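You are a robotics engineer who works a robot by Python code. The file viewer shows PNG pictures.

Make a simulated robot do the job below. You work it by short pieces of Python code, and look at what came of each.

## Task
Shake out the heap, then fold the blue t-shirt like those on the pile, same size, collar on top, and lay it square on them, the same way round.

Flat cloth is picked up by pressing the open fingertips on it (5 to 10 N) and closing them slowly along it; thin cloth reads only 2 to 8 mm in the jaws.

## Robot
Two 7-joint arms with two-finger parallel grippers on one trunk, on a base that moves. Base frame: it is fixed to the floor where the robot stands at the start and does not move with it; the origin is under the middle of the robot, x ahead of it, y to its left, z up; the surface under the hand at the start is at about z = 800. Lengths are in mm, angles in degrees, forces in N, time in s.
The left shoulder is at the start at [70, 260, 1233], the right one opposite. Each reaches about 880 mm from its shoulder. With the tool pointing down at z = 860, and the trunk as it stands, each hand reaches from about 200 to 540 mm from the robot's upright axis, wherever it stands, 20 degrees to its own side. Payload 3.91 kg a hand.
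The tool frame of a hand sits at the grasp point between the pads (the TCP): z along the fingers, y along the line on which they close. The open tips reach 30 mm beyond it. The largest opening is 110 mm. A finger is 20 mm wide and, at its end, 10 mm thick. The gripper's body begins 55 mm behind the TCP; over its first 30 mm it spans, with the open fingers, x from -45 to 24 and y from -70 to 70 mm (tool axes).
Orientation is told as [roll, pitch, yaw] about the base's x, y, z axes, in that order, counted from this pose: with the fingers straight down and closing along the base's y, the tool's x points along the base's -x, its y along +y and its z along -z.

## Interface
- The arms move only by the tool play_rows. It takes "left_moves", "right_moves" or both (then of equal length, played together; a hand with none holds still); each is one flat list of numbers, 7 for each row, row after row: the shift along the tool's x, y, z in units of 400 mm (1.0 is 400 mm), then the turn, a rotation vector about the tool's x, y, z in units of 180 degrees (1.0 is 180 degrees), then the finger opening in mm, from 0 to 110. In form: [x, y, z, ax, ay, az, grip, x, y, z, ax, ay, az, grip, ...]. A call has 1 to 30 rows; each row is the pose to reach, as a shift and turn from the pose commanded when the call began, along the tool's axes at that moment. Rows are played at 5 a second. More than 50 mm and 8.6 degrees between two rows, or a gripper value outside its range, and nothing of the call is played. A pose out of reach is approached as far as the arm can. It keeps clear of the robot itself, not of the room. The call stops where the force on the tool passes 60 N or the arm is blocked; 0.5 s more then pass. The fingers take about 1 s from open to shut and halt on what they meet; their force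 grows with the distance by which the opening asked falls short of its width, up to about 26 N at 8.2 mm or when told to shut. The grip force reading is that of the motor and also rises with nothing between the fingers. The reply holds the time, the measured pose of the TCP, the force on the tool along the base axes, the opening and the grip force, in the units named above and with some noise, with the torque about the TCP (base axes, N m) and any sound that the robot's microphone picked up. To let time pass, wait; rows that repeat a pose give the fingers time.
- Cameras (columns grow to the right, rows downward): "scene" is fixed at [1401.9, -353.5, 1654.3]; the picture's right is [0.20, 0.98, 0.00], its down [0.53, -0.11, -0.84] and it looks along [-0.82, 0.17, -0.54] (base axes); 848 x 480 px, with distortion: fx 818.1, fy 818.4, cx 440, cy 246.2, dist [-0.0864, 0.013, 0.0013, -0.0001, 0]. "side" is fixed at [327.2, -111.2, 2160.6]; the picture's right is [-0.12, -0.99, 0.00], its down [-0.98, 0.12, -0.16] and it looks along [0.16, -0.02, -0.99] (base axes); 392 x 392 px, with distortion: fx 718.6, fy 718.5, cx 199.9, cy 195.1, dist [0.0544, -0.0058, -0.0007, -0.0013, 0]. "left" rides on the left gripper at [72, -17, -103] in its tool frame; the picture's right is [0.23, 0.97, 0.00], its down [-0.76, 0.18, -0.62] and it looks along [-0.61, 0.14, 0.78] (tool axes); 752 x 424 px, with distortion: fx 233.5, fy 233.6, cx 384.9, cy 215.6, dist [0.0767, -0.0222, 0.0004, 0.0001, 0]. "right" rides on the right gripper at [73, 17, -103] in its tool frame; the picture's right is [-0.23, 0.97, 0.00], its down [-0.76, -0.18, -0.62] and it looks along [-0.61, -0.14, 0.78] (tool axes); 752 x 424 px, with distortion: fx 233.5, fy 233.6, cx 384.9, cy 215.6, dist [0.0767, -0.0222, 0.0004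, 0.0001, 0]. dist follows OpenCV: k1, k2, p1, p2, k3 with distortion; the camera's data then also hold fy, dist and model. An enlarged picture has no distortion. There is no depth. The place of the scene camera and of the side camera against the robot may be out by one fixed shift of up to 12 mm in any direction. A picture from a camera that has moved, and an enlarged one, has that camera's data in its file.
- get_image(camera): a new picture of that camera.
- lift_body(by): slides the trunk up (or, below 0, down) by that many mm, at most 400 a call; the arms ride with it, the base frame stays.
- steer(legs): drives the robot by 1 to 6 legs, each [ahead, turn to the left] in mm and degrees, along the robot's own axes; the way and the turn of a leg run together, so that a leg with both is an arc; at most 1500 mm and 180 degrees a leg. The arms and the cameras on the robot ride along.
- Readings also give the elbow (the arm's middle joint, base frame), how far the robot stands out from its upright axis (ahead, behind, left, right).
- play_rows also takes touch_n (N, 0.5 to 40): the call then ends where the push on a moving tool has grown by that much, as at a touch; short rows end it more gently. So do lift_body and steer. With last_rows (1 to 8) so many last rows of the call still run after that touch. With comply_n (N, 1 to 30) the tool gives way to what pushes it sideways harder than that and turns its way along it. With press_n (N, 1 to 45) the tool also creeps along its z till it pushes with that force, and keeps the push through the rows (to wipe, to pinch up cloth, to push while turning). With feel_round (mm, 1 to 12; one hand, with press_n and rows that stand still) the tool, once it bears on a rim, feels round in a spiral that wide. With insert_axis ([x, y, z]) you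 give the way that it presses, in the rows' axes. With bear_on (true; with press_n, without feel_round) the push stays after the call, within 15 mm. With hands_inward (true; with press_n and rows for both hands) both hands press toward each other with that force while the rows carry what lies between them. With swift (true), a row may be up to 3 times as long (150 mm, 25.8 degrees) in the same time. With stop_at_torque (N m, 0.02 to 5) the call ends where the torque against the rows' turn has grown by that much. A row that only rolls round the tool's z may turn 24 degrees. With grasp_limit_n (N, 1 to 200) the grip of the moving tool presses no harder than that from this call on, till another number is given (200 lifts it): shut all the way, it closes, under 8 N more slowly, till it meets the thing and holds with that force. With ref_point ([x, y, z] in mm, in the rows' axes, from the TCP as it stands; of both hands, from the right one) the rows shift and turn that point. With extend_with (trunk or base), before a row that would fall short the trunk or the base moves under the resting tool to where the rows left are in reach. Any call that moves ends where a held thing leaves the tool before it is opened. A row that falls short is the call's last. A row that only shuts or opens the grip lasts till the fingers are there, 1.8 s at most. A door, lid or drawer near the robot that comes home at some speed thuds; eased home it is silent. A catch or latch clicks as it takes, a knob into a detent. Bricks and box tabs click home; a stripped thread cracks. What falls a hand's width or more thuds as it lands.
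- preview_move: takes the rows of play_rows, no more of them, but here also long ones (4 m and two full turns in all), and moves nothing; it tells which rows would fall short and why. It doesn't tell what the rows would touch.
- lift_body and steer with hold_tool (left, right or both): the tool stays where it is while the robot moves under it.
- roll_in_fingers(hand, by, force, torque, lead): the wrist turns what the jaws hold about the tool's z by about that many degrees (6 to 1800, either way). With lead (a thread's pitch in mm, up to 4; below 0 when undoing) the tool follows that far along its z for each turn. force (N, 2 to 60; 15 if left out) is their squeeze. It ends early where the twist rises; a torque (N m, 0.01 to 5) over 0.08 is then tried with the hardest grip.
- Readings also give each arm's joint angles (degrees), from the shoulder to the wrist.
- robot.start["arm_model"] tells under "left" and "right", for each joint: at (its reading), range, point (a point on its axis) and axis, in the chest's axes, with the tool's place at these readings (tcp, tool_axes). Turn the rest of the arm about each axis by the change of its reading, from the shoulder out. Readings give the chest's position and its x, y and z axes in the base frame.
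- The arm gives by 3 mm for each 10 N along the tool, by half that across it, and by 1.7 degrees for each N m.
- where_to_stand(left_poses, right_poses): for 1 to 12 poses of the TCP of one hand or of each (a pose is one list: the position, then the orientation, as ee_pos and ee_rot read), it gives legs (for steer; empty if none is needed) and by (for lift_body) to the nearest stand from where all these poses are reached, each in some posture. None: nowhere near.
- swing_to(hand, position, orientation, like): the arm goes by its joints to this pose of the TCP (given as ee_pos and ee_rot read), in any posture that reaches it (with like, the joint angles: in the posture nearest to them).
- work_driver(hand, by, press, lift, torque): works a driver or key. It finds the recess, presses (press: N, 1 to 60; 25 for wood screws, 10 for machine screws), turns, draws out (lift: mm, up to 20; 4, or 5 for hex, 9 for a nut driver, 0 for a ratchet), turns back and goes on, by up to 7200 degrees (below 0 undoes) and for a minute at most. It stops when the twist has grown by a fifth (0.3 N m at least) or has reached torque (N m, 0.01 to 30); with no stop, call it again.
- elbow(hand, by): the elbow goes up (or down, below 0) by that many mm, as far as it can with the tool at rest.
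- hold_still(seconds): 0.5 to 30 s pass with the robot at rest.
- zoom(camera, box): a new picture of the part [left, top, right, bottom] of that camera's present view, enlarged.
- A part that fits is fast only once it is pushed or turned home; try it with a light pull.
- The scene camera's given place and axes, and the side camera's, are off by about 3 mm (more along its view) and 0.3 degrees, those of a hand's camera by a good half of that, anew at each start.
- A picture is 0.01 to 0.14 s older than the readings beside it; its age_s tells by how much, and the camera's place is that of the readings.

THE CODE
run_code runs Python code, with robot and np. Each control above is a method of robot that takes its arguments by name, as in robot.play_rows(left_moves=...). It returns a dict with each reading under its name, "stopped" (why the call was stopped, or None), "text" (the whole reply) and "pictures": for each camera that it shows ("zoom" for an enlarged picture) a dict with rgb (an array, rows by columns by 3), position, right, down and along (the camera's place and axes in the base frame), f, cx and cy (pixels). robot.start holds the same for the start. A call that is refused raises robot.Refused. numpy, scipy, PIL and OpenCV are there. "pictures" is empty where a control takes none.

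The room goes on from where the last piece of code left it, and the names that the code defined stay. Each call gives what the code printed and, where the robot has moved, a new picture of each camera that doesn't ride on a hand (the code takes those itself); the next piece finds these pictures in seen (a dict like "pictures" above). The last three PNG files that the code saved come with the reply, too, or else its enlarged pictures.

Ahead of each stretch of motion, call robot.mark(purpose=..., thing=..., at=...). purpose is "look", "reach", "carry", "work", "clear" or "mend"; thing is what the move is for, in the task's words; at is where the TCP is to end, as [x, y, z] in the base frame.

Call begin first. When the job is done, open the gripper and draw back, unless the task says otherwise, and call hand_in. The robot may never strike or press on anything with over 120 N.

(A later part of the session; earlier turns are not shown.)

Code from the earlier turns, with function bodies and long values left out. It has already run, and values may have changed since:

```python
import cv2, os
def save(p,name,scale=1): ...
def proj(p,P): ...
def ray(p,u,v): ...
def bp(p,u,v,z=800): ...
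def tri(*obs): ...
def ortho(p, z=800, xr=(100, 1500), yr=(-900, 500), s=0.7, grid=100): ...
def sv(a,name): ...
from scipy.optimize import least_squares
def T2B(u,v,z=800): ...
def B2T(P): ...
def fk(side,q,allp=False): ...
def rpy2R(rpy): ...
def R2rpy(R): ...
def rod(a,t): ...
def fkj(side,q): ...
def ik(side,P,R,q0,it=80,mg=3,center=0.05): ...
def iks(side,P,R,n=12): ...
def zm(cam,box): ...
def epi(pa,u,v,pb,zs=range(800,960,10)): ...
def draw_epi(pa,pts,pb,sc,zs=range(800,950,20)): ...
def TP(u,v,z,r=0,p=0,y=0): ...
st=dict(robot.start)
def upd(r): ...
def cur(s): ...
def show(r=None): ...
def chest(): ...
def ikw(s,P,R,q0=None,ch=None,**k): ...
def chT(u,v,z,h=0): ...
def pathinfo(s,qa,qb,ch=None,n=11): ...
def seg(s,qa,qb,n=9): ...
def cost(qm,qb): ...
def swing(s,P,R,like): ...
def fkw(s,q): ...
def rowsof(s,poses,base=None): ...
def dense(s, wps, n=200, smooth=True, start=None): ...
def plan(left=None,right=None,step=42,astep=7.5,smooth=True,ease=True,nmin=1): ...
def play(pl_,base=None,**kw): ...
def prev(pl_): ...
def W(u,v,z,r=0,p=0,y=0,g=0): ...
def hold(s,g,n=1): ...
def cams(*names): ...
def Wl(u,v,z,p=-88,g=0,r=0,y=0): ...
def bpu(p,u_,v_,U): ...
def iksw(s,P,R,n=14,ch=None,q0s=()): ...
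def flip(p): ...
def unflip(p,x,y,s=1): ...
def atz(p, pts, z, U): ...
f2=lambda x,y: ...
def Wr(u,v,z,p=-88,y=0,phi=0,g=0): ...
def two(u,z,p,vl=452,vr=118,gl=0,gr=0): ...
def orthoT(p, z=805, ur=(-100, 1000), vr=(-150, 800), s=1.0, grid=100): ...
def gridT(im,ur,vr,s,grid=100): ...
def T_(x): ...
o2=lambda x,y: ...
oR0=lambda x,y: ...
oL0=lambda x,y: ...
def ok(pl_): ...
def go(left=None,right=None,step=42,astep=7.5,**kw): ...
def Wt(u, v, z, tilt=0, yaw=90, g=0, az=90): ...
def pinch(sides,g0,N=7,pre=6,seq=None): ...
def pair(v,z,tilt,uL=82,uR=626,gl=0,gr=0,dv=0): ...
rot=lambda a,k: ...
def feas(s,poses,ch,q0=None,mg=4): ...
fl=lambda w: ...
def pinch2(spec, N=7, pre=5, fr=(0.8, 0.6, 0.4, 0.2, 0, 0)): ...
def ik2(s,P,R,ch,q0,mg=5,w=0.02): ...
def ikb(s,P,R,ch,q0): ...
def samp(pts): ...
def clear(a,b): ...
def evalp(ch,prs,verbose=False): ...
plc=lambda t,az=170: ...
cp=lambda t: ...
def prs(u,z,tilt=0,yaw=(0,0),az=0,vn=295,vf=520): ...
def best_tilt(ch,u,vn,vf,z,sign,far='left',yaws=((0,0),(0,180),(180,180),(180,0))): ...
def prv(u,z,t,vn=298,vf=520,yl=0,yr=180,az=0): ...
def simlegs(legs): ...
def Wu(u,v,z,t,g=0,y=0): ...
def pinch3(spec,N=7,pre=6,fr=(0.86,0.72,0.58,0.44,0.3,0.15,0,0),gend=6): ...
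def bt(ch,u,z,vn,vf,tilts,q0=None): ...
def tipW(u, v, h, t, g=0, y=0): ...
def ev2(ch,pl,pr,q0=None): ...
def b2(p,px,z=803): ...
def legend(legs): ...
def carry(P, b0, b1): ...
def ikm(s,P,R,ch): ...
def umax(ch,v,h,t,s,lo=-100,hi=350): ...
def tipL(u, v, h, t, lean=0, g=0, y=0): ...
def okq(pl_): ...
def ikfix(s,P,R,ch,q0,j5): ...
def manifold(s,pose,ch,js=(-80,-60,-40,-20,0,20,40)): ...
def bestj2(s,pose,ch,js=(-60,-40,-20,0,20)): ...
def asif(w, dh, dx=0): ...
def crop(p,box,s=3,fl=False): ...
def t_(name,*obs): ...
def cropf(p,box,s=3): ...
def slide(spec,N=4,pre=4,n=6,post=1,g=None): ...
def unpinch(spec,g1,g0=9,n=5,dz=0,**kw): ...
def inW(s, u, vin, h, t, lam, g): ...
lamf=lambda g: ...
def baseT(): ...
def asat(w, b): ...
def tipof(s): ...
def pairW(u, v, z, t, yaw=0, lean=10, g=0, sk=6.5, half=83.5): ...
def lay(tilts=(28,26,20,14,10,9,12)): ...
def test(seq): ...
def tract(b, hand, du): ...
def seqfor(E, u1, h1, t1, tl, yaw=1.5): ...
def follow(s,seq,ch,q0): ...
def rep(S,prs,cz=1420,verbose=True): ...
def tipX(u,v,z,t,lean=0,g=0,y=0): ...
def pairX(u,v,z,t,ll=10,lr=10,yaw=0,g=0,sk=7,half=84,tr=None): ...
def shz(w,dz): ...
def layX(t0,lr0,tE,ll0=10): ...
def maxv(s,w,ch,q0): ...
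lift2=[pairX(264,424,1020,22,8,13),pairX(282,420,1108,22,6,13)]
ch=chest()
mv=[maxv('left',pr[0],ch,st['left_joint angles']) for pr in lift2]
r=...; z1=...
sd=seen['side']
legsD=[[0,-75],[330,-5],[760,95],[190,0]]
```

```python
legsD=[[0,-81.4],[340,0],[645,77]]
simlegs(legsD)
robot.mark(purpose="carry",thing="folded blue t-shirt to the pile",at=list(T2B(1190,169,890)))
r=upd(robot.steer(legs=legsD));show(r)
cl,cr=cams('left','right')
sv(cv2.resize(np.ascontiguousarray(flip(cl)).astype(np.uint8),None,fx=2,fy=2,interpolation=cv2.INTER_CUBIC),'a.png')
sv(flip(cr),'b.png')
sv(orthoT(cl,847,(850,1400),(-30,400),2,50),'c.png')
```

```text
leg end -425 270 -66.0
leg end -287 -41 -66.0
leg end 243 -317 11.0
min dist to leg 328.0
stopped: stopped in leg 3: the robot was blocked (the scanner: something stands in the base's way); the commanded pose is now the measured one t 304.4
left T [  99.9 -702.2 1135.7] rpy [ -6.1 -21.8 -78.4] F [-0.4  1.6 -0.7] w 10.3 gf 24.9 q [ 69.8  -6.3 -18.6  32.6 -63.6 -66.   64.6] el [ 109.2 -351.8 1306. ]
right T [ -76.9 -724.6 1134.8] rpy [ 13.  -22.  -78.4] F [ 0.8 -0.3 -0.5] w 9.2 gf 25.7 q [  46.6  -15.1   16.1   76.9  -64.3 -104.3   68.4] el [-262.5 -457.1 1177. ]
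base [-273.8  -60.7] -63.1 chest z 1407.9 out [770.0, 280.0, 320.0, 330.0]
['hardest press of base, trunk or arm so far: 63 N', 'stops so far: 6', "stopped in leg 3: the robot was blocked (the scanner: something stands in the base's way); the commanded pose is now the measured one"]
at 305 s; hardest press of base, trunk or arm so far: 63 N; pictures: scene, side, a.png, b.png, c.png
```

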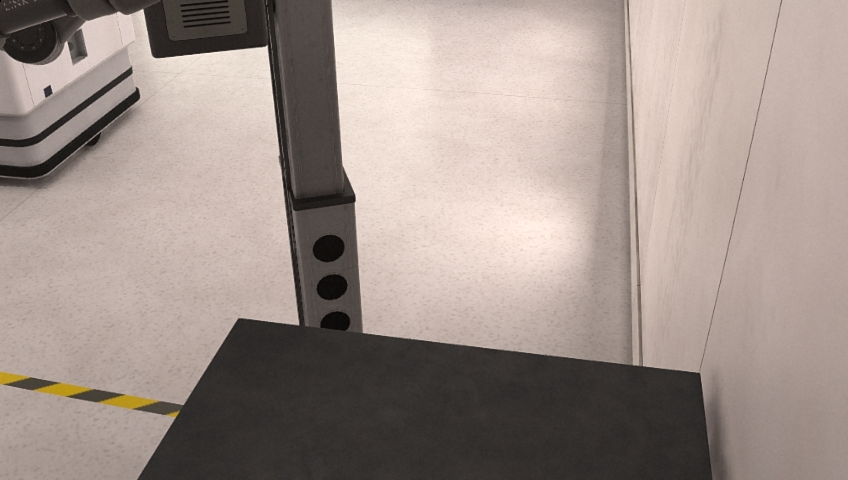

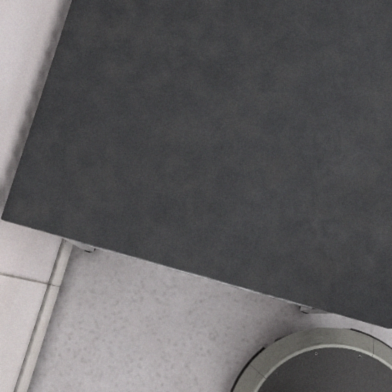

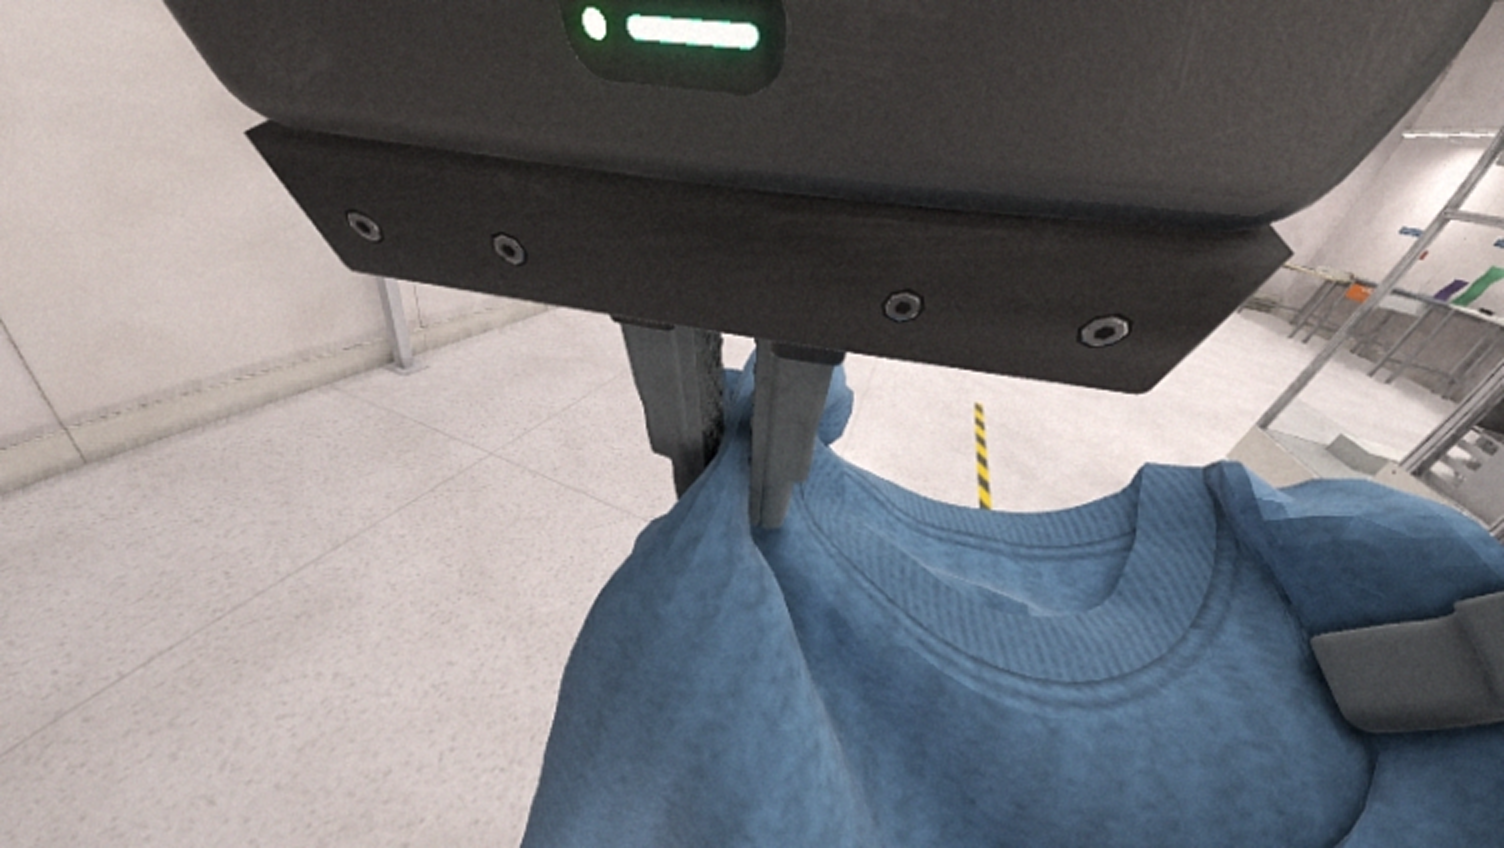

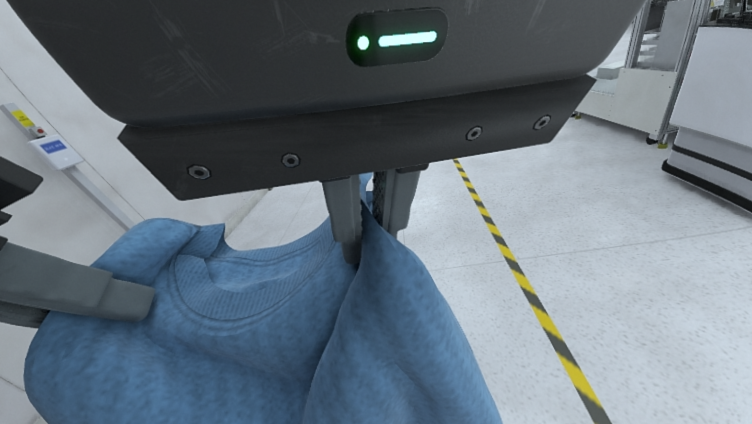

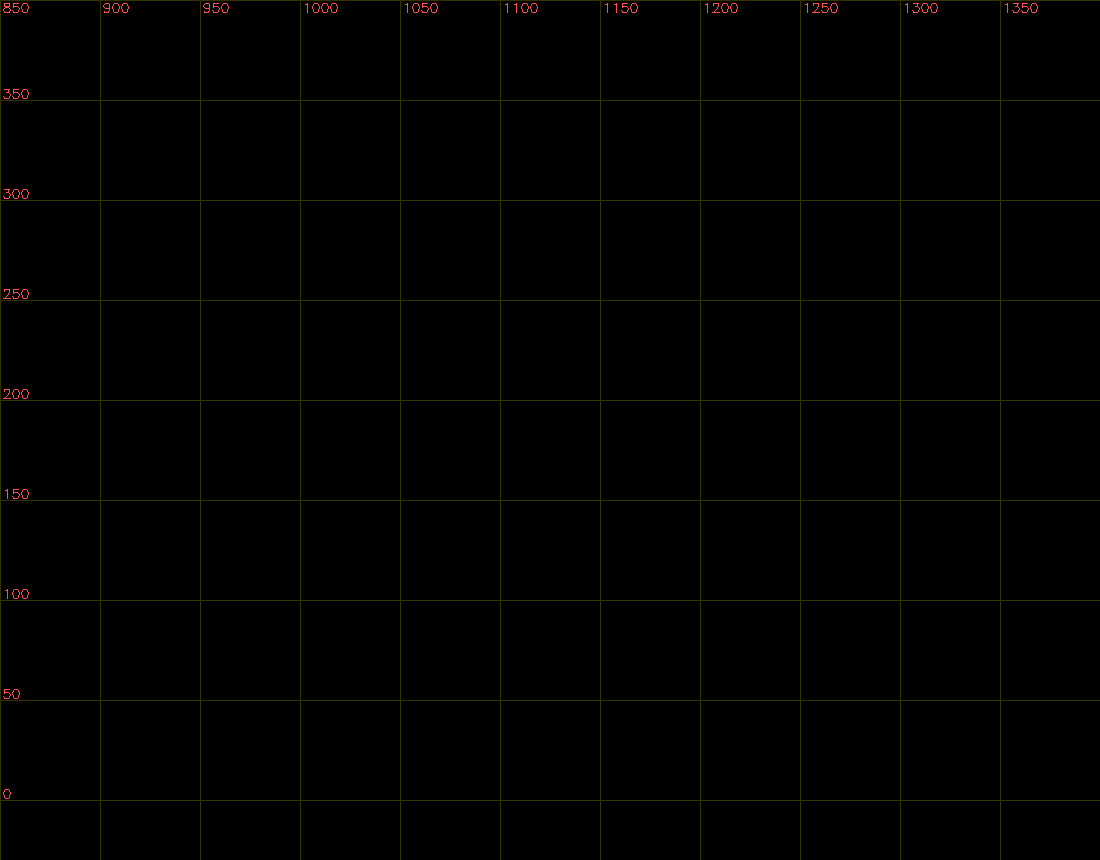

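```python
print(B2T(bp(seen['side'],305,311,0)).round())
legsD=[[0,-9],[140,0],[590,86]]
simlegs(legsD)
r=upd(robot.steer(legs=legsD));show(r)
cl,cr=cams('left','right')
sv(cv2.resize(np.ascontiguousarray(flip(cl)).astype(np.uint8),None,fx=2,fy=2,interpolation=cv2.INTER_CUBIC),'a.png')
sv(flip(cr),'b.png')
sv(orthoT(cl,847,(850,1400),(-30,400),2,50),'c.png')
```

```text
[25. 60.  0.]
leg end -274 -61 -72.1
leg end -231 -194 -72.1
leg end 237 -455 13.9
min dist to leg 336.0
stopped: stopped in leg 1: the robot was blocked (the scanner: something stands in the base's way); the commanded pose is now the measured one t 307.0
left T [  94.4 -705.4 1135.7] rpy [ -6.1 -21.8 -78.8] F [-0.3  1.3 -0.9] w 10.3 gf 25.1 q [ 69.8  -6.3 -18.6  32.6 -63.6 -66.   64.6] el [ 106.2 -355.1 1306. ]
right T [ -82.5 -726.3 1134.8] rpy [ 13.  -22.  -78.9] F [ 0.6  0.1 -0.2] w 9.2 gf 25.6 q [  46.6  -15.1   16.1   76.9  -64.3 -104.3   68.4] el [-265.6 -457.3 1177. ]
base [-273.8  -60.7] -63.6 chest z 1407.9 out [770.0, 280.0, 320.0, 330.0]
['hardest press of base, trunk or arm so far: 63 N', 'stops so far: 7', "stopped in leg 1: the robot was blocked (the scanner: something stands in the base's way); the commanded pose is now the measured one"]
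at 307 s; hardest press of base, trunk or arm so far: 63 N; pictures: scene, side, a.png, b.png, c.png
```

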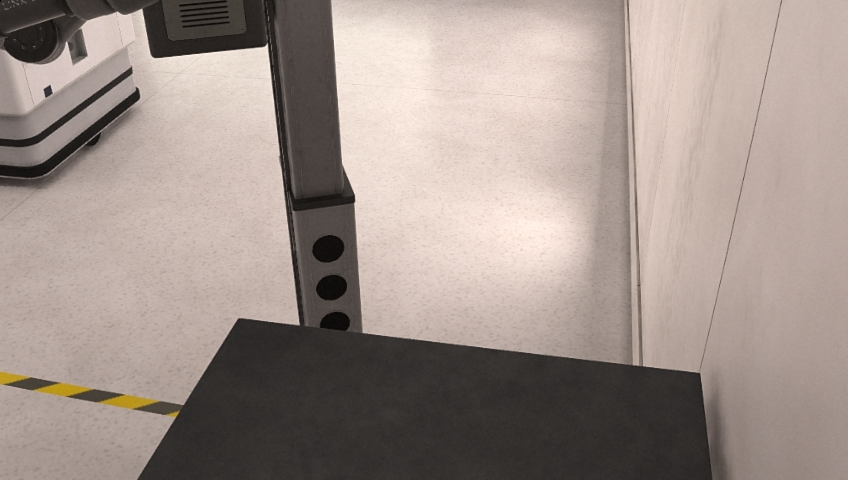

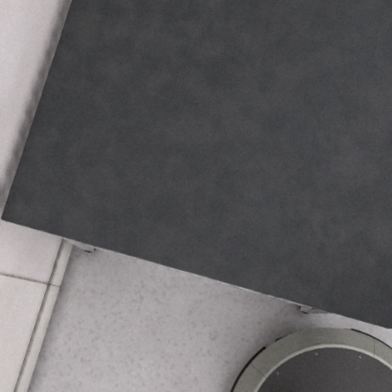

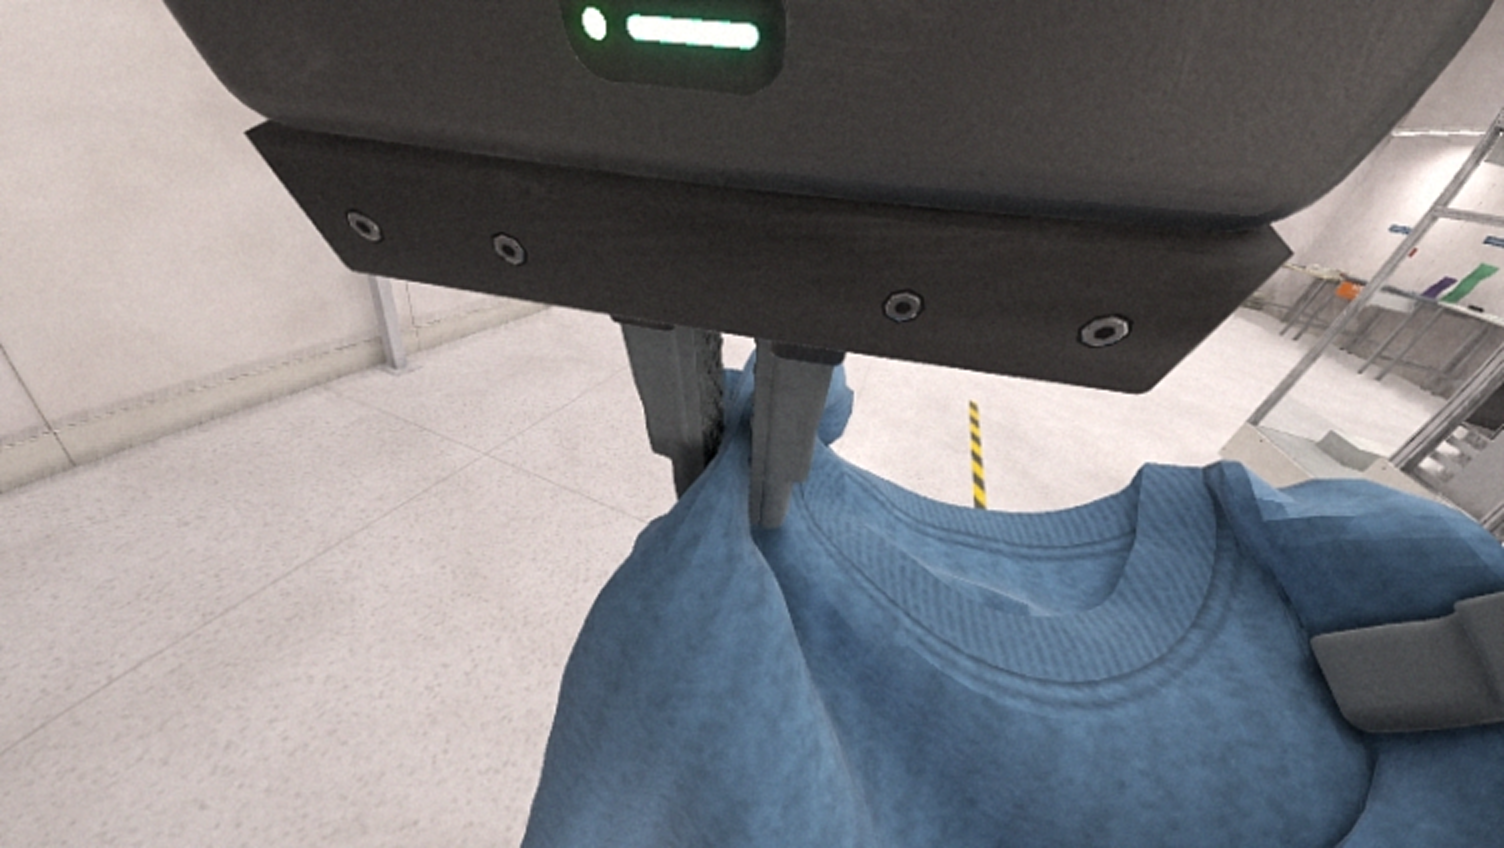

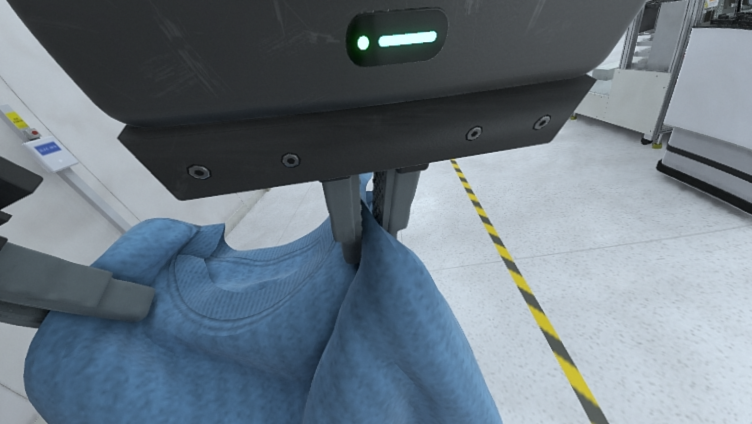

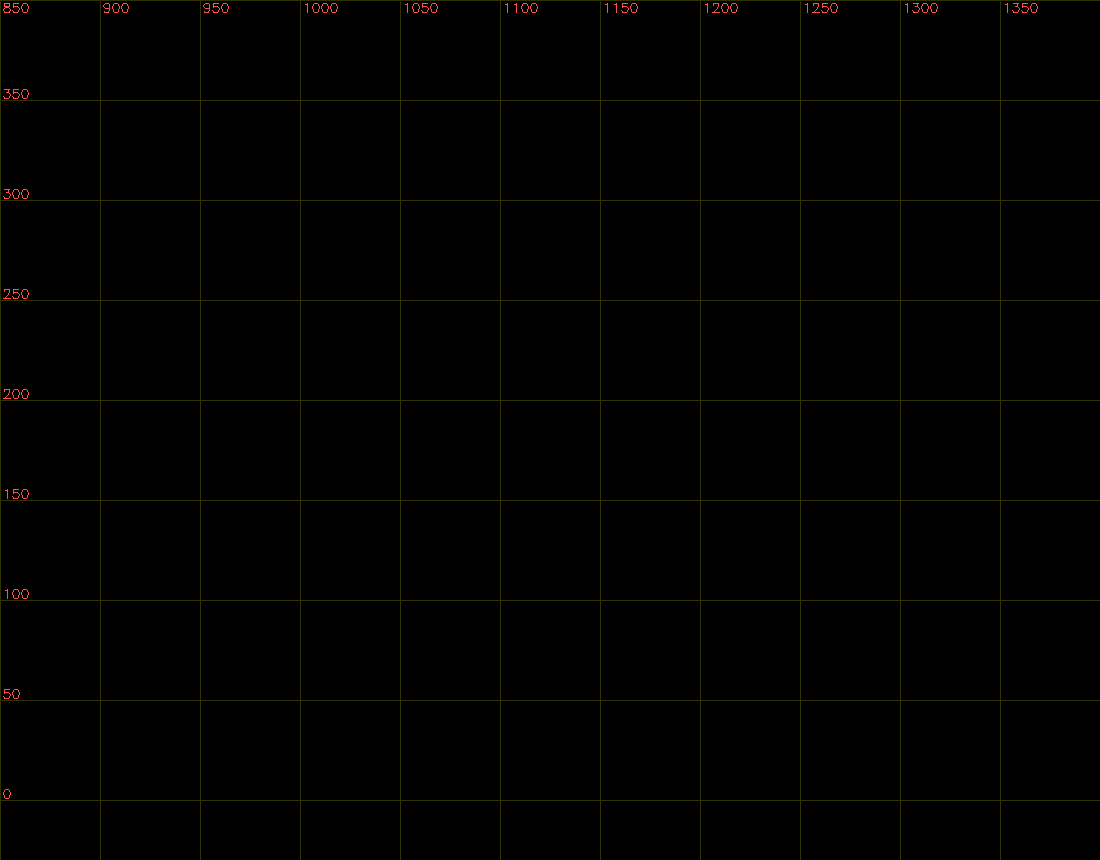

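```python
z2=robot.zoom(camera='side',box=[220,270,392,392])['pictures']['zoom']
im=cv2.resize(z2['rgb'].astype(np.uint8),None,fx=2.5,fy=2.5,interpolation=cv2.INTER_CUBIC).copy()
b=baseT()
for z,col in((0,(255,0,0)),(150,(0,255,0)),(300,(0,0,255))):
    for a in np.radians(np.arange(0,360,4)):
        q=proj(z2,T2B(b[0]+280*np.cos(a),b[1]+280*np.sin(a),z))
        if np.all(np.isfinite(q)): cv2.circle(im,(int(q[0]*2.5),int(q[1]*2.5)),2,col,-1)
    for du in(-20,20):
        for dv in(-20,20):
            q=proj(z2,T2B(45+du,45+dv,z));cv2.circle(im,(int(q[0]*2.5),int(q[1]*2.5)),3,col,-1)
sv(im,'a.png');print(b)
```

```text
[-273.8  -60.7  -63.6]
at 307 s; hardest press of base, trunk or arm so far: 63 N; pictures: a.png
```

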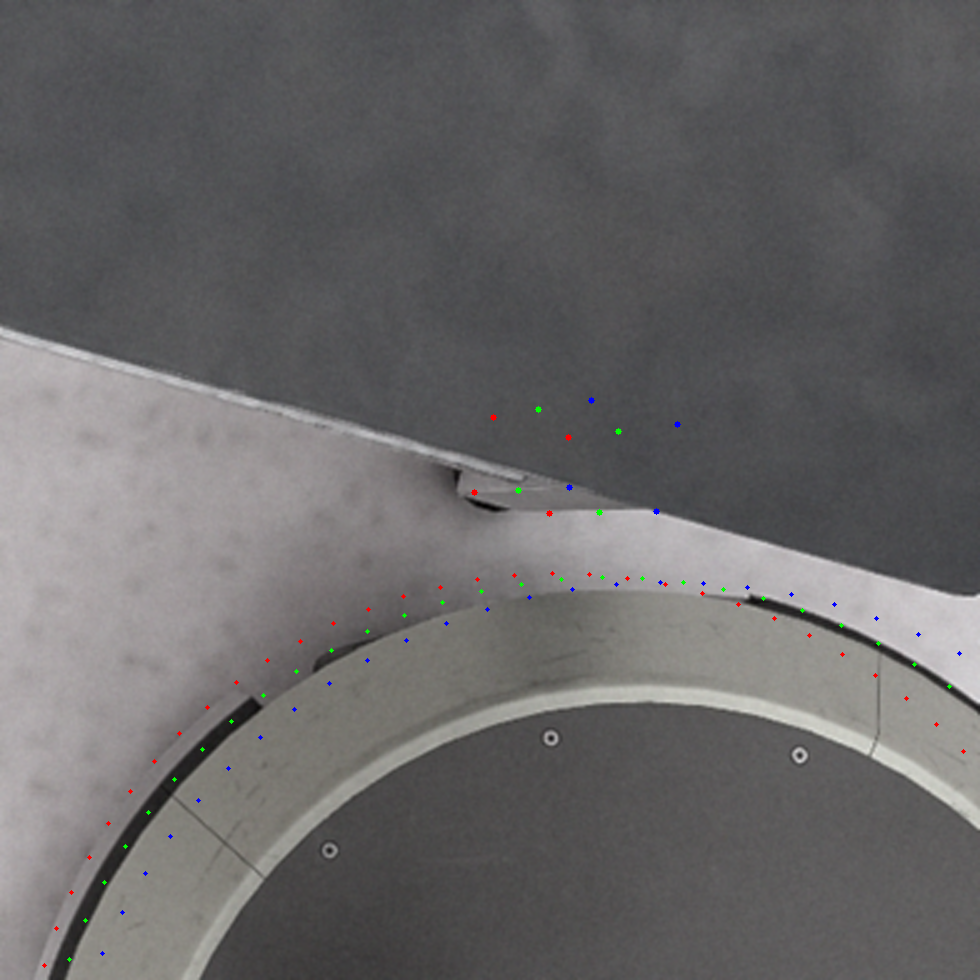

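```python
legsD=[[-130,0],[0,-17],[230,0],[640,102]]
simlegs(legsD)
robot.mark(purpose="mend",thing="base away from the table's leg",at=list(cur('left')[0]+np.array([0,130,0])))
r=upd(robot.steer(legs=legsD[:1]));show(r)
if not r['stopped']:
    robot.mark(purpose="carry",thing="folded blue t-shirt to the pile",at=list(T2B(1190,169,890)))
    r=upd(robot.steer(legs=legsD[1:]));show(r)
cl,cr=cams('left','right')
sv(cv2.resize(np.ascontiguousarray(flip(cl)).astype(np.uint8),None,fx=2,fy=2,interpolation=cv2.INTER_CUBIC),'a.png')
sv(flip(cr),'b.png')
sv(orthoT(cl,847,(850,1400),(-30,400),2,50),'c.png')
```

```text
leg end -332 56 -63.6
leg end -332 56 -80.6
leg end -294 -171 -80.6
leg end 192 -447 21.4
min dist to leg 336.0
stopped: None t 309.1
left T [  38.3 -590.7 1133. ] rpy [ -6.1 -21.6 -78.7] F [-0.2  1.2 -0.9] w 10.3 gf 25.3 q [ 69.8  -6.3 -18.6  32.6 -63.5 -66.   64.6] el [  47.7 -237.5 1306. ]
right T [-138.8 -612.1 1132.4] rpy [ 13.  -21.8 -78.8] F [ 1.1 -0.9 -0.2] w 9.2 gf 25.6 q [  46.6  -15.1   16.1   76.8  -64.3 -104.3   68.4] el [-323.7 -340.6 1177. ]
base [-337.2   55.9] -63.2 chest z 1407.8 out [770.0, 280.0, 320.0, 330.0]
['hardest press of base, trunk or arm so far: 63 N', 'stops so far: 7']
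stopped: None t 316.8
left T [ 845.1  -91.7 1135. ] rpy [ -6.  -21.8   8.4] F [-1.5 -0.2 -0.8] w 10.0 gf 24.3 q [ 69.7  -6.3 -18.6  32.9 -63.7 -66.2  64.8] el [ 495.2  -63.6 1305. ]
right T [ 857.5 -269.5 1134.1] rpy [ 13.  -21.8   8.4] F [ 0.   0.8 -0.2] w 9.0 gf 25.0 q [  46.6  -15.2   16.2   76.8  -64.  -104.4   68.1] el [ 579.6 -439.4 1177. ]
base [ 185.6 -430.8] 23.6 chest z 1407.9 out [770.0, 280.0, 320.0, 330.0]
['hardest press of base, trunk or arm so far: 63 N', 'stops so far: 7', 'cut short: leg 3']
at 317 s; hardest press of base, trunk or arm so far: 63 N; pictures: scene, side, a.png, b.png, c.png
```

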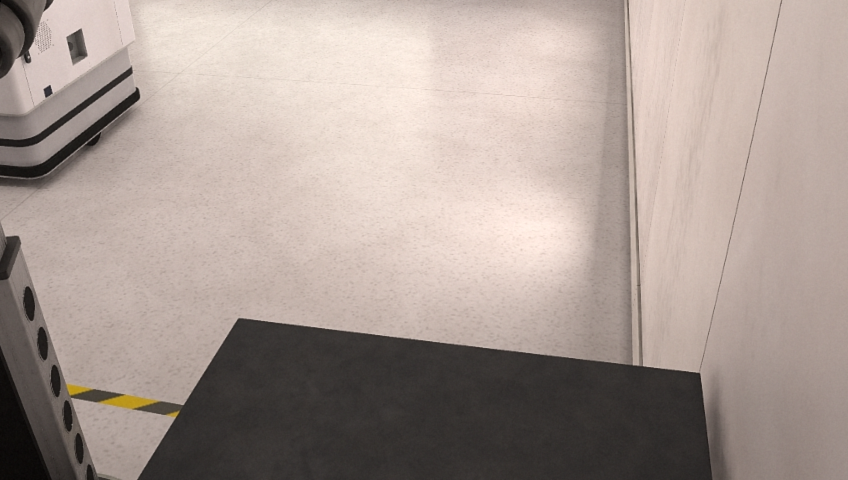

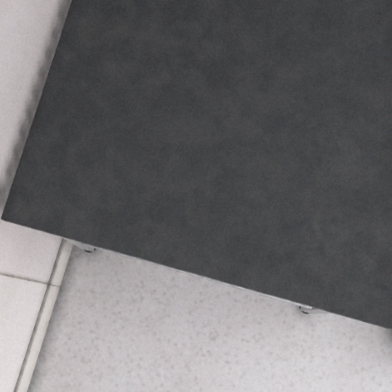

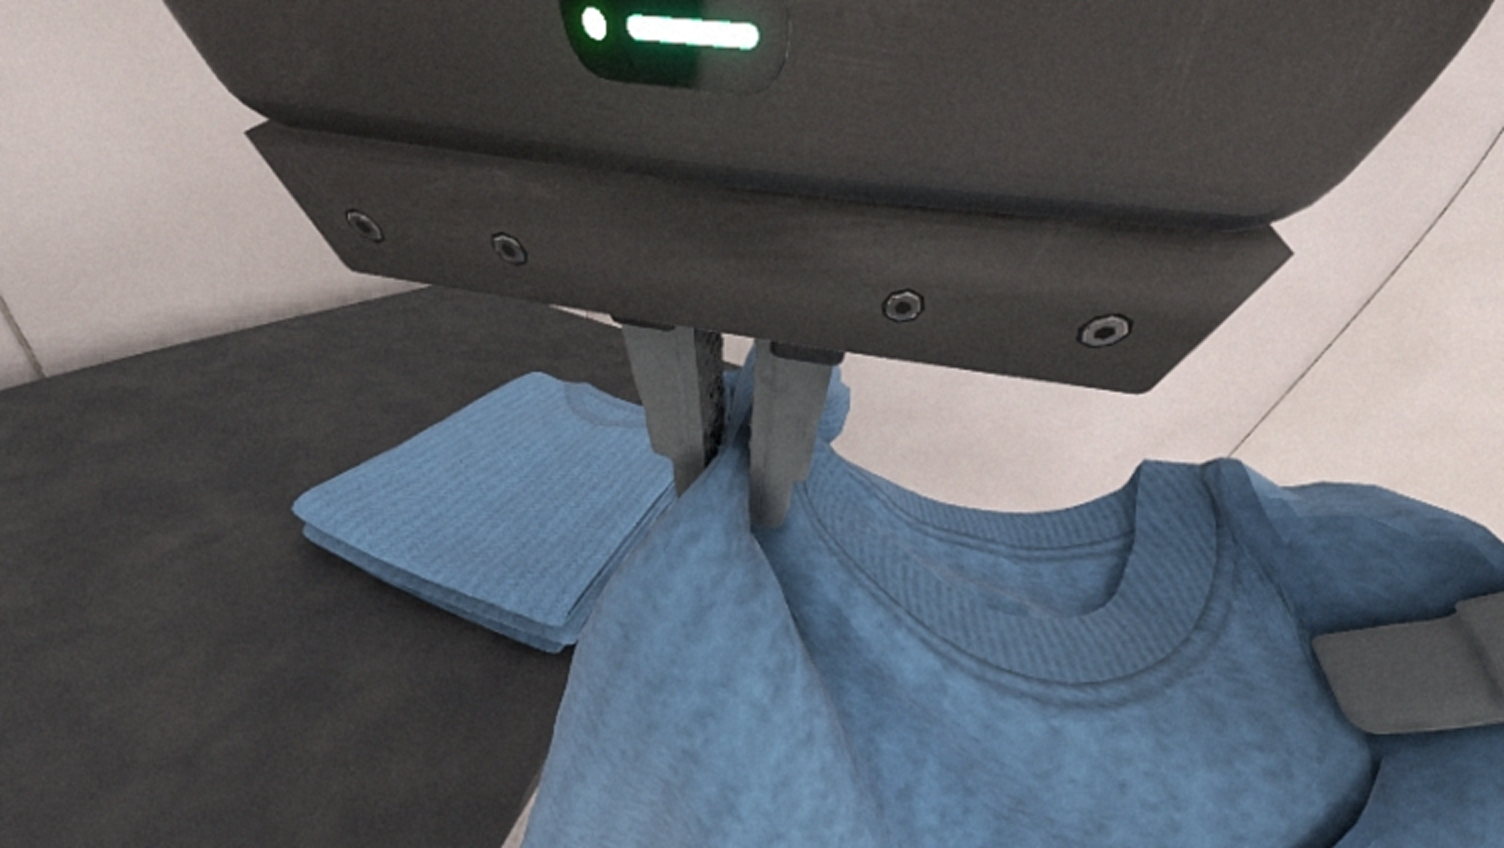

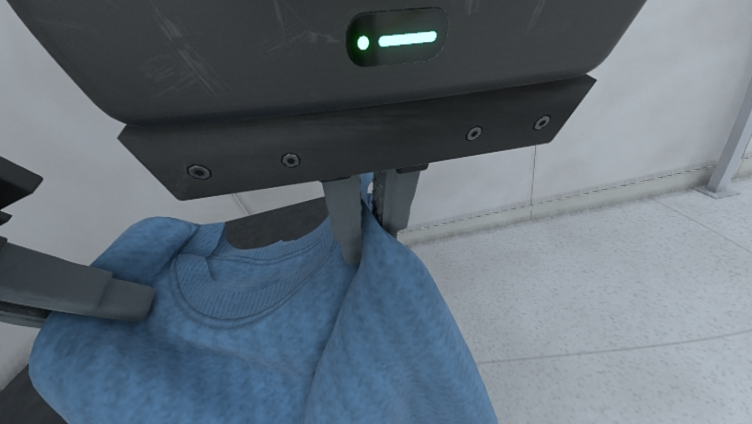

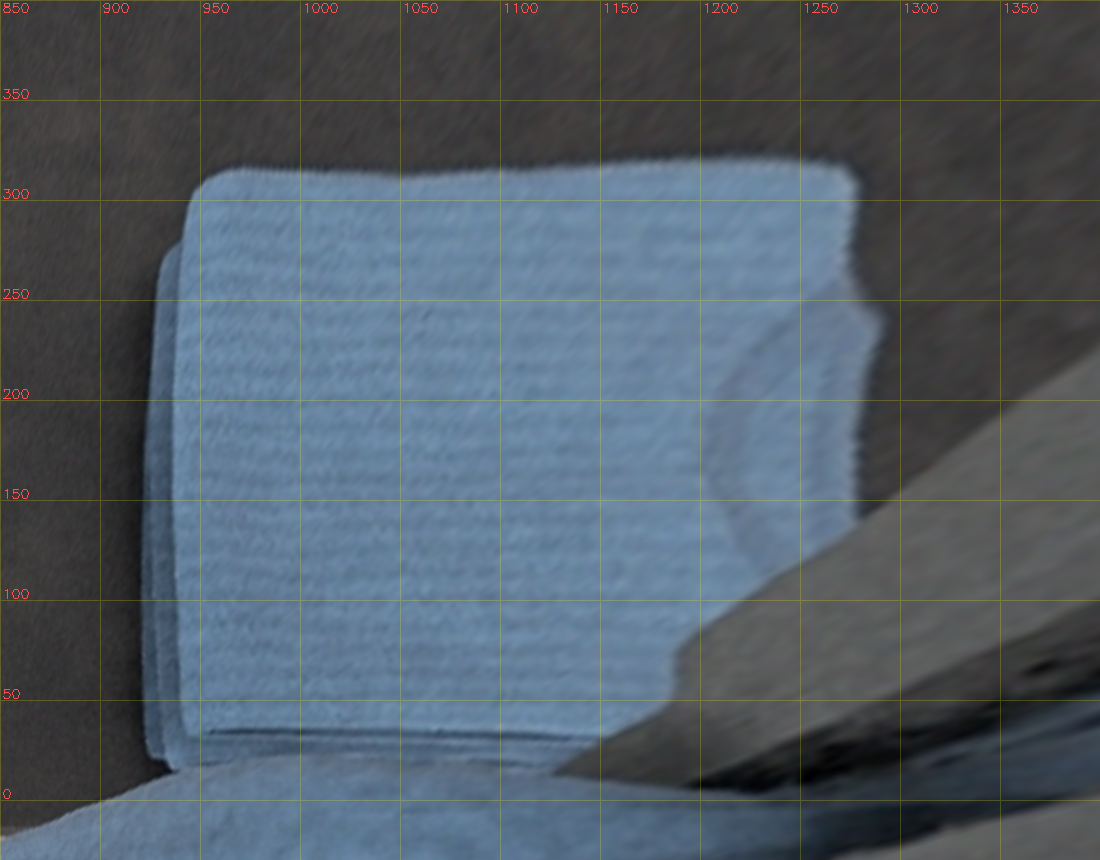

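```python
pileview=[cl]
def layY(t0,lr0,ll0,z0=1115,u0=1015,tE=15,zp=852):
    return [pairX(u,170,z,t,ll,lr,yaw=1.5) for u,z,t,ll,lr in(
      (u0,z0,t0,ll0,lr0),(u0+12,z0-40,t0,ll0,lr0),(1085,1022,t0-4,ll0,lr0*.8),(1140,968,(t0+tE)/2,8,max(lr0*.6,10)),(1180,912,tE+3,10,12),(1198,zp+12,tE,10,10))]
for E in[(680,-160,30),(660,-160,30),(640,-160,29),(660,-150,27),(680,-180,34),(650,-190,33)]:
    for t0,lr0,ll0 in((30,25,6),(35,30,6),(40,30,6),(30,35,0)):
        print(E,t0,lr0,ll0,test([[asat(w,E) for w in pr] for pr in layY(t0,lr0,ll0)]))
```

```text
(680, -160, 30) 30 25 6 (16, "[('right', 'row 7, 8 ', 'joint 6 at its end (1 is at the shoulder)')]")
(680, -160, 30) 35 30 6 (16, 'OK')
(680, -160, 30) 40 30 6 (16, 'OK')
(680, -160, 30) 30 35 0 (16, 'OK')
(660, -160, 30) 30 25 6 (16, 'OK')
(660, -160, 30) 35 30 6 (16, 'OK')
(660, -160, 30) 40 30 6 (16, 'OK')
(660, -160, 30) 30 35 0 (16, 'OK')
(640, -160, 29) 30 25 6 (15, 'OK')
(640, -160, 29) 35 30 6 (16, "[('left', 'row 16 ', 'joint 3 at its end (1 is at the shoulder)')]")
(640, -160, 29) 40 30 6 (16, "[('left', 'row 16 ', 'joint 3 at its end (1 is at the shoulder)')]")
(640, -160, 29) 30 35 0 (16, 'OK')
(660, -150, 27) 30 25 6 (16, 'OK')
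(660, -150, 27) 35 30 6 (16, 'OK')
(660, -150, 27) 40 30 6 (16, 'OK')
(660, -150, 27) 30 35 0 (16, 'OK')
(680, -180, 34) 30 25 6 (16, "[('right', 'row 7, 8 ', 'joint 6 at its end (1 is at the shoulder)')]")
(680, -180, 34) 35 30 6 (16, 'OK')
(680, -180, 34) 40 30 6 (16, 'OK')
(680, -180, 34) 30 35 0 (16, 'OK')
(650, -190, 33) 30 25 6 (15, "[('left', 'row 15 ', 'joint 3 at its end (1 is at the shoulder)')]")
(650, -190, 33) 35 30 6 (15, "[('left', 'row 15 ', 'joint 3 at its end (1 is at the shoulder)')]")
(650, -190, 33) 40 30 6 (16, "[('left', 'row 16 ', 'joint 3 at its end (1 is at the shoulder)')]")
(650, -190, 33) 30 35 0 (15, "[('left', 'row 15 ', 'joint 3 at its end (1 is at the shoulder)')]")
at 318 s; hardest press of base, trunk or arm so far: 63 N; pictures: scene, side
```

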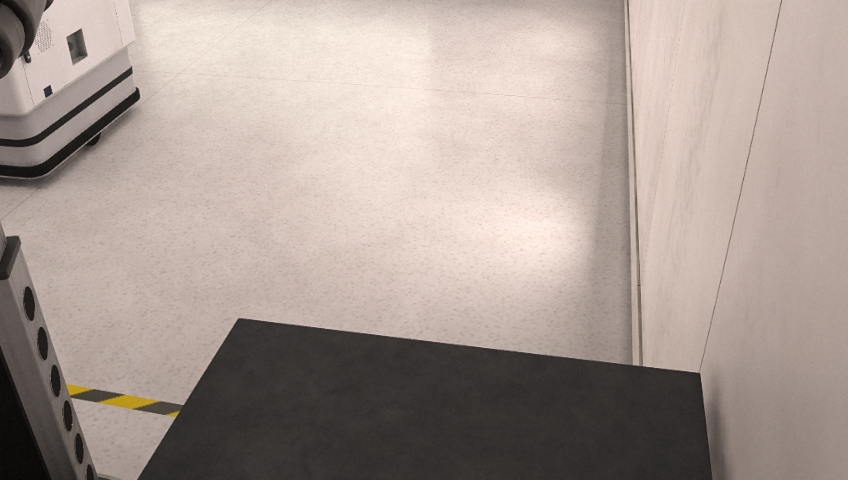

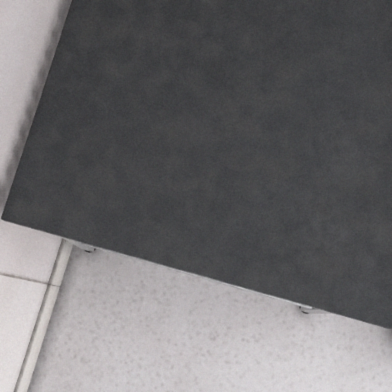

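```python
E=(672,-158,29)
LAY=layY(33,29,5,z0=1120)
p0=[asat(w,E) for w in LAY[0]]
print(test([[asat(w,E) for w in pr] for pr in LAY]))
r=go(left=[p0[0]],right=[p0[1]],step=36,astep=6)
cl,cr=cams('left','right');pileview.append(cl)
sv(cv2.resize(np.ascontiguousarray(flip(cl)).astype(np.uint8),None,fx=2,fy=2,interpolation=cv2.INTER_CUBIC),'a.png')
sv(flip(cr),'b.png')
sv(orthoT(cl,847,(850,1400),(-30,400),2,50),'c.png')
```

```text
(16, 'OK')
11 rows: every row is in reach
stopped: None t 323.4
left T [ 554.   -50.6 1145.3] rpy [ -5.  -33.   -3.6] F [-2.1 -0.5 -0.3] w 10.0 gf 24.4 q [ 79.8  47.6 -83.6 129.8 -67.5 -28.5 135.1] el [ 290.9  184.8 1363. ]
right T [ 529.6 -233.9 1141.9] rpy [ 28.8 -33.2  -3.6] F [0.2 0.3 0. ] w 9.0 gf 25.2 q [  28.5    0.7  -62.4  130.1  -13.6 -113.4   96. ] el [ 521.  -539.8 1082. ]
base [ 185.6 -430.8] 23.6 chest z 1408.1 out [520.0, 280.0, 590.0, 330.0]
["left joints allow a turn about the tool's z of: [300.0, -30.0]", "right joints allow a turn about the tool's z of: [70.0, -70.0]", 'hardest press of base, trunk or arm so far: 63 N', 'stops so far: 7']
at 324 s; hardest press of base, trunk or arm so far: 63 N; pictures: scene, side, a.png, b.png, c.png
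```

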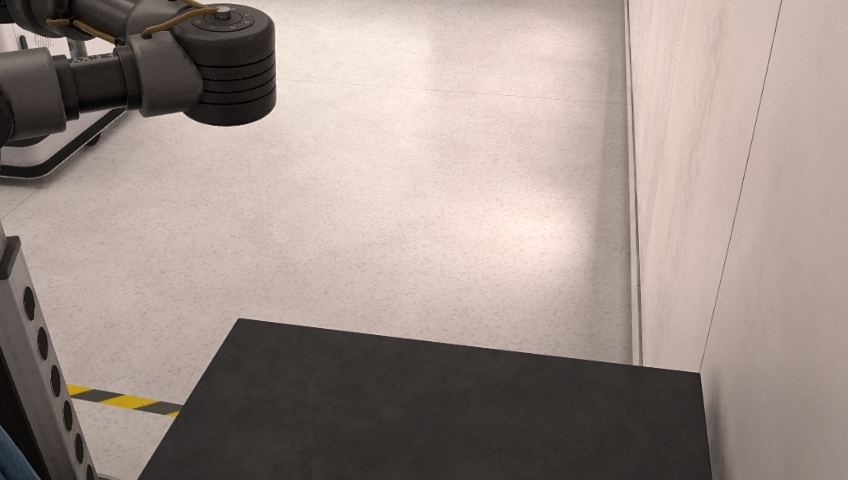

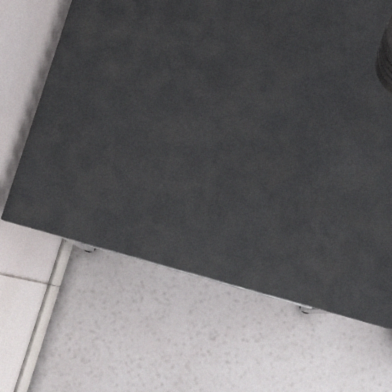

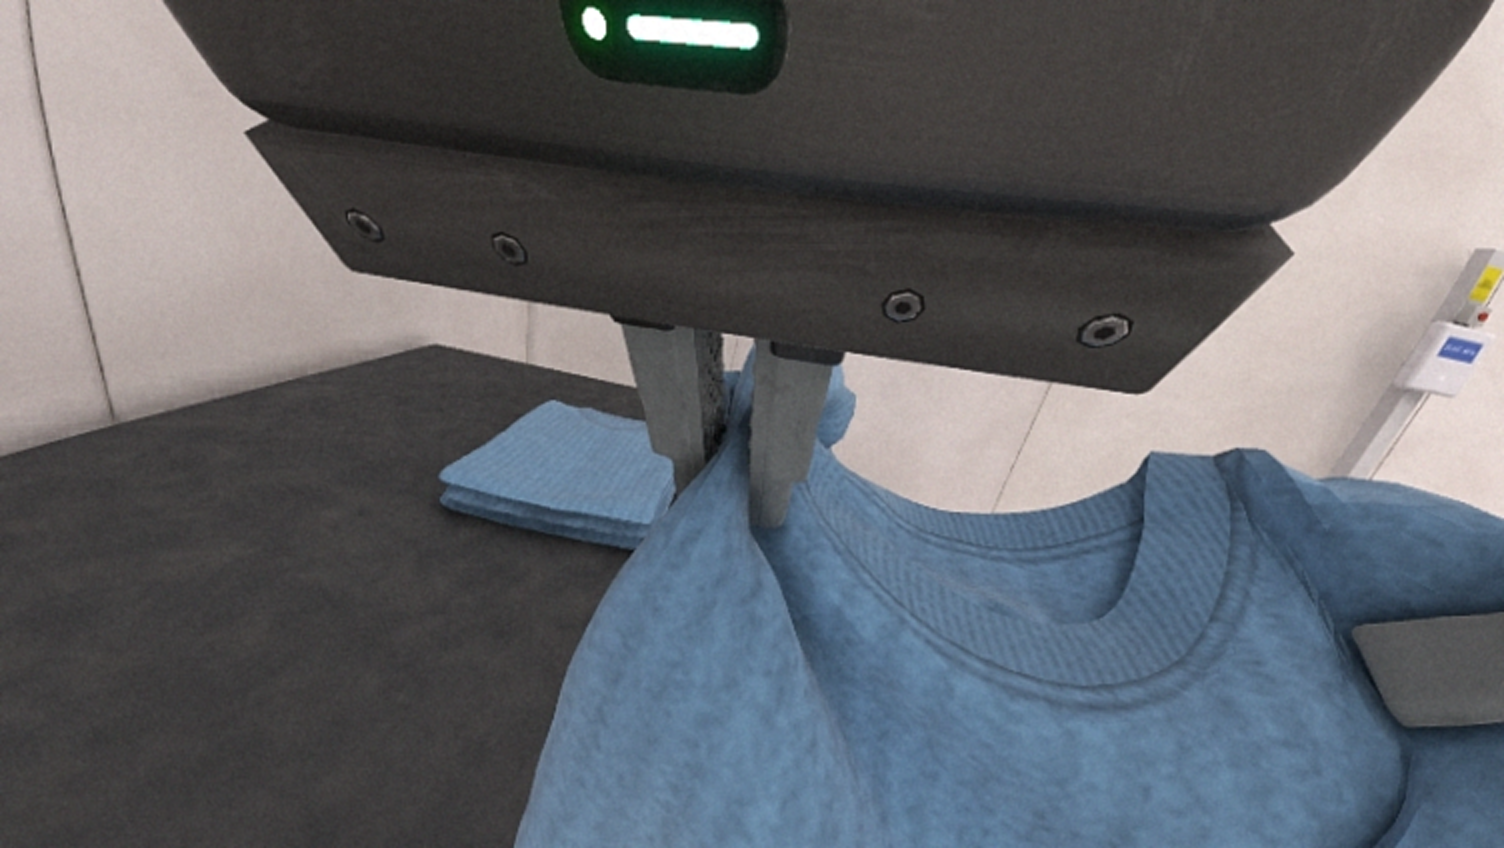

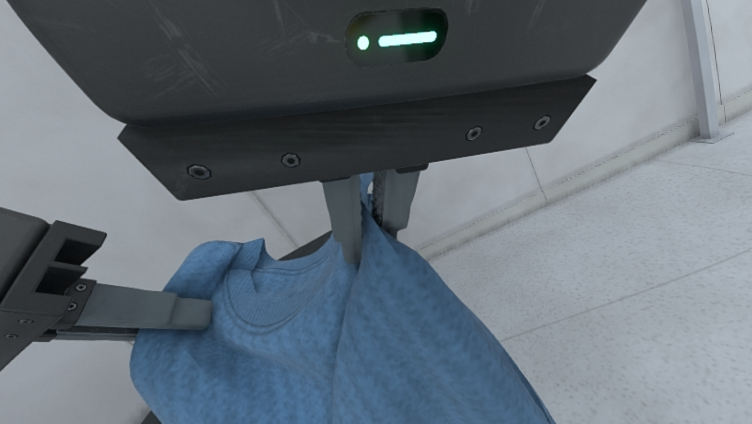

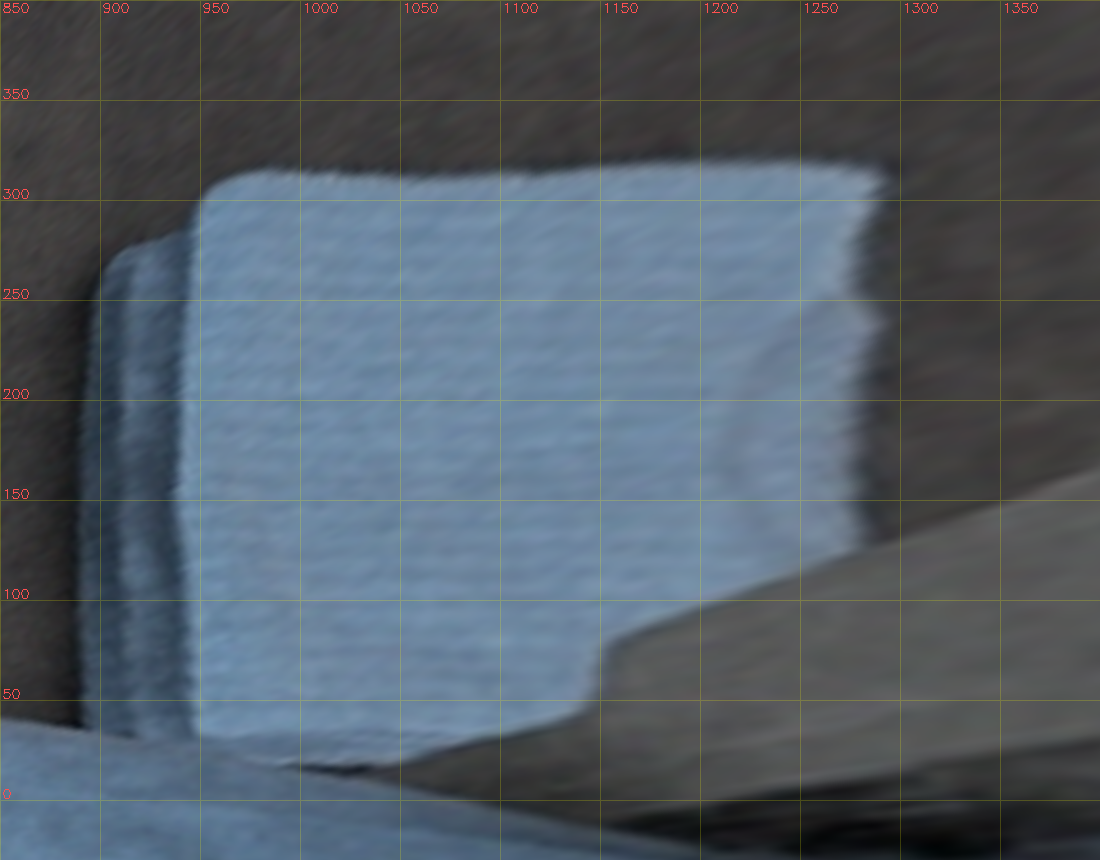

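```python
def twoarc(E):
    def f(x):
        e=legend([[x[0],x[1]],[x[0],x[2]]])[-1];return [e[0]-E[0],e[1]-E[1],(e[2]-E[2])*10]
    x=least_squares(f,[250,0,0]).x;return [[float(x[0]),float(x[1])],[float(x[0]),float(x[2])]]
legsD=twoarc(E);print(legsD);simlegs(legsD)
r=upd(robot.steer(legs=legsD));show(r)
print(tipof('left'),tipof('right'))
cl,cr=cams('left','right');pileview.append(cl)
sv(np.vstack([flip(cl),flip(cr)]),'a.png')
sv(np.hstack([orthoT(cl,855,(900,1400),(-30,400),1.5,50),orthoT(cr,855,(900,1400),(-30,400),1.5,50)]),'c.png')
```

```text
[[279.08876219965885, 8.72129795119467], [279.08876219965885, -3.291297951194128]]
leg end 432 -300 32.3
leg end 672 -158 29.0
min dist to leg 491.0
stopped: None t 329.3
left T [ 997.2  260.  1144.6] rpy [ -5.  -32.9   2.1] F [-2.3 -1.  -0.7] w 10.0 gf 24.8 q [ 79.8  47.6 -83.6 129.7 -67.5 -28.4 134.9] el [ 709.6  466.8 1362. ]
right T [ 991.9   74.5 1141. ] rpy [ 29.2 -33.    2. ] F [ 0.3  0.8 -0.1] w 9.0 gf 25.6 q [  28.4    0.9  -62.5  130.3  -13.7 -113.1   96.4] el [1013.5 -232.2 1082. ]
base [ 662.5 -157.2] 30.0 chest z 1408.1 out [520.0, 280.0, 590.0, 330.0]
['hardest press of base, trunk or arm so far: 63 N', 'stops so far: 7']
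[1013.5  258.  1119.5] [1005.6   89.7 1119. ]
at 330 s; hardest press of base, trunk or arm so far: 63 N; pictures: scene, side, a.png, c.png
```

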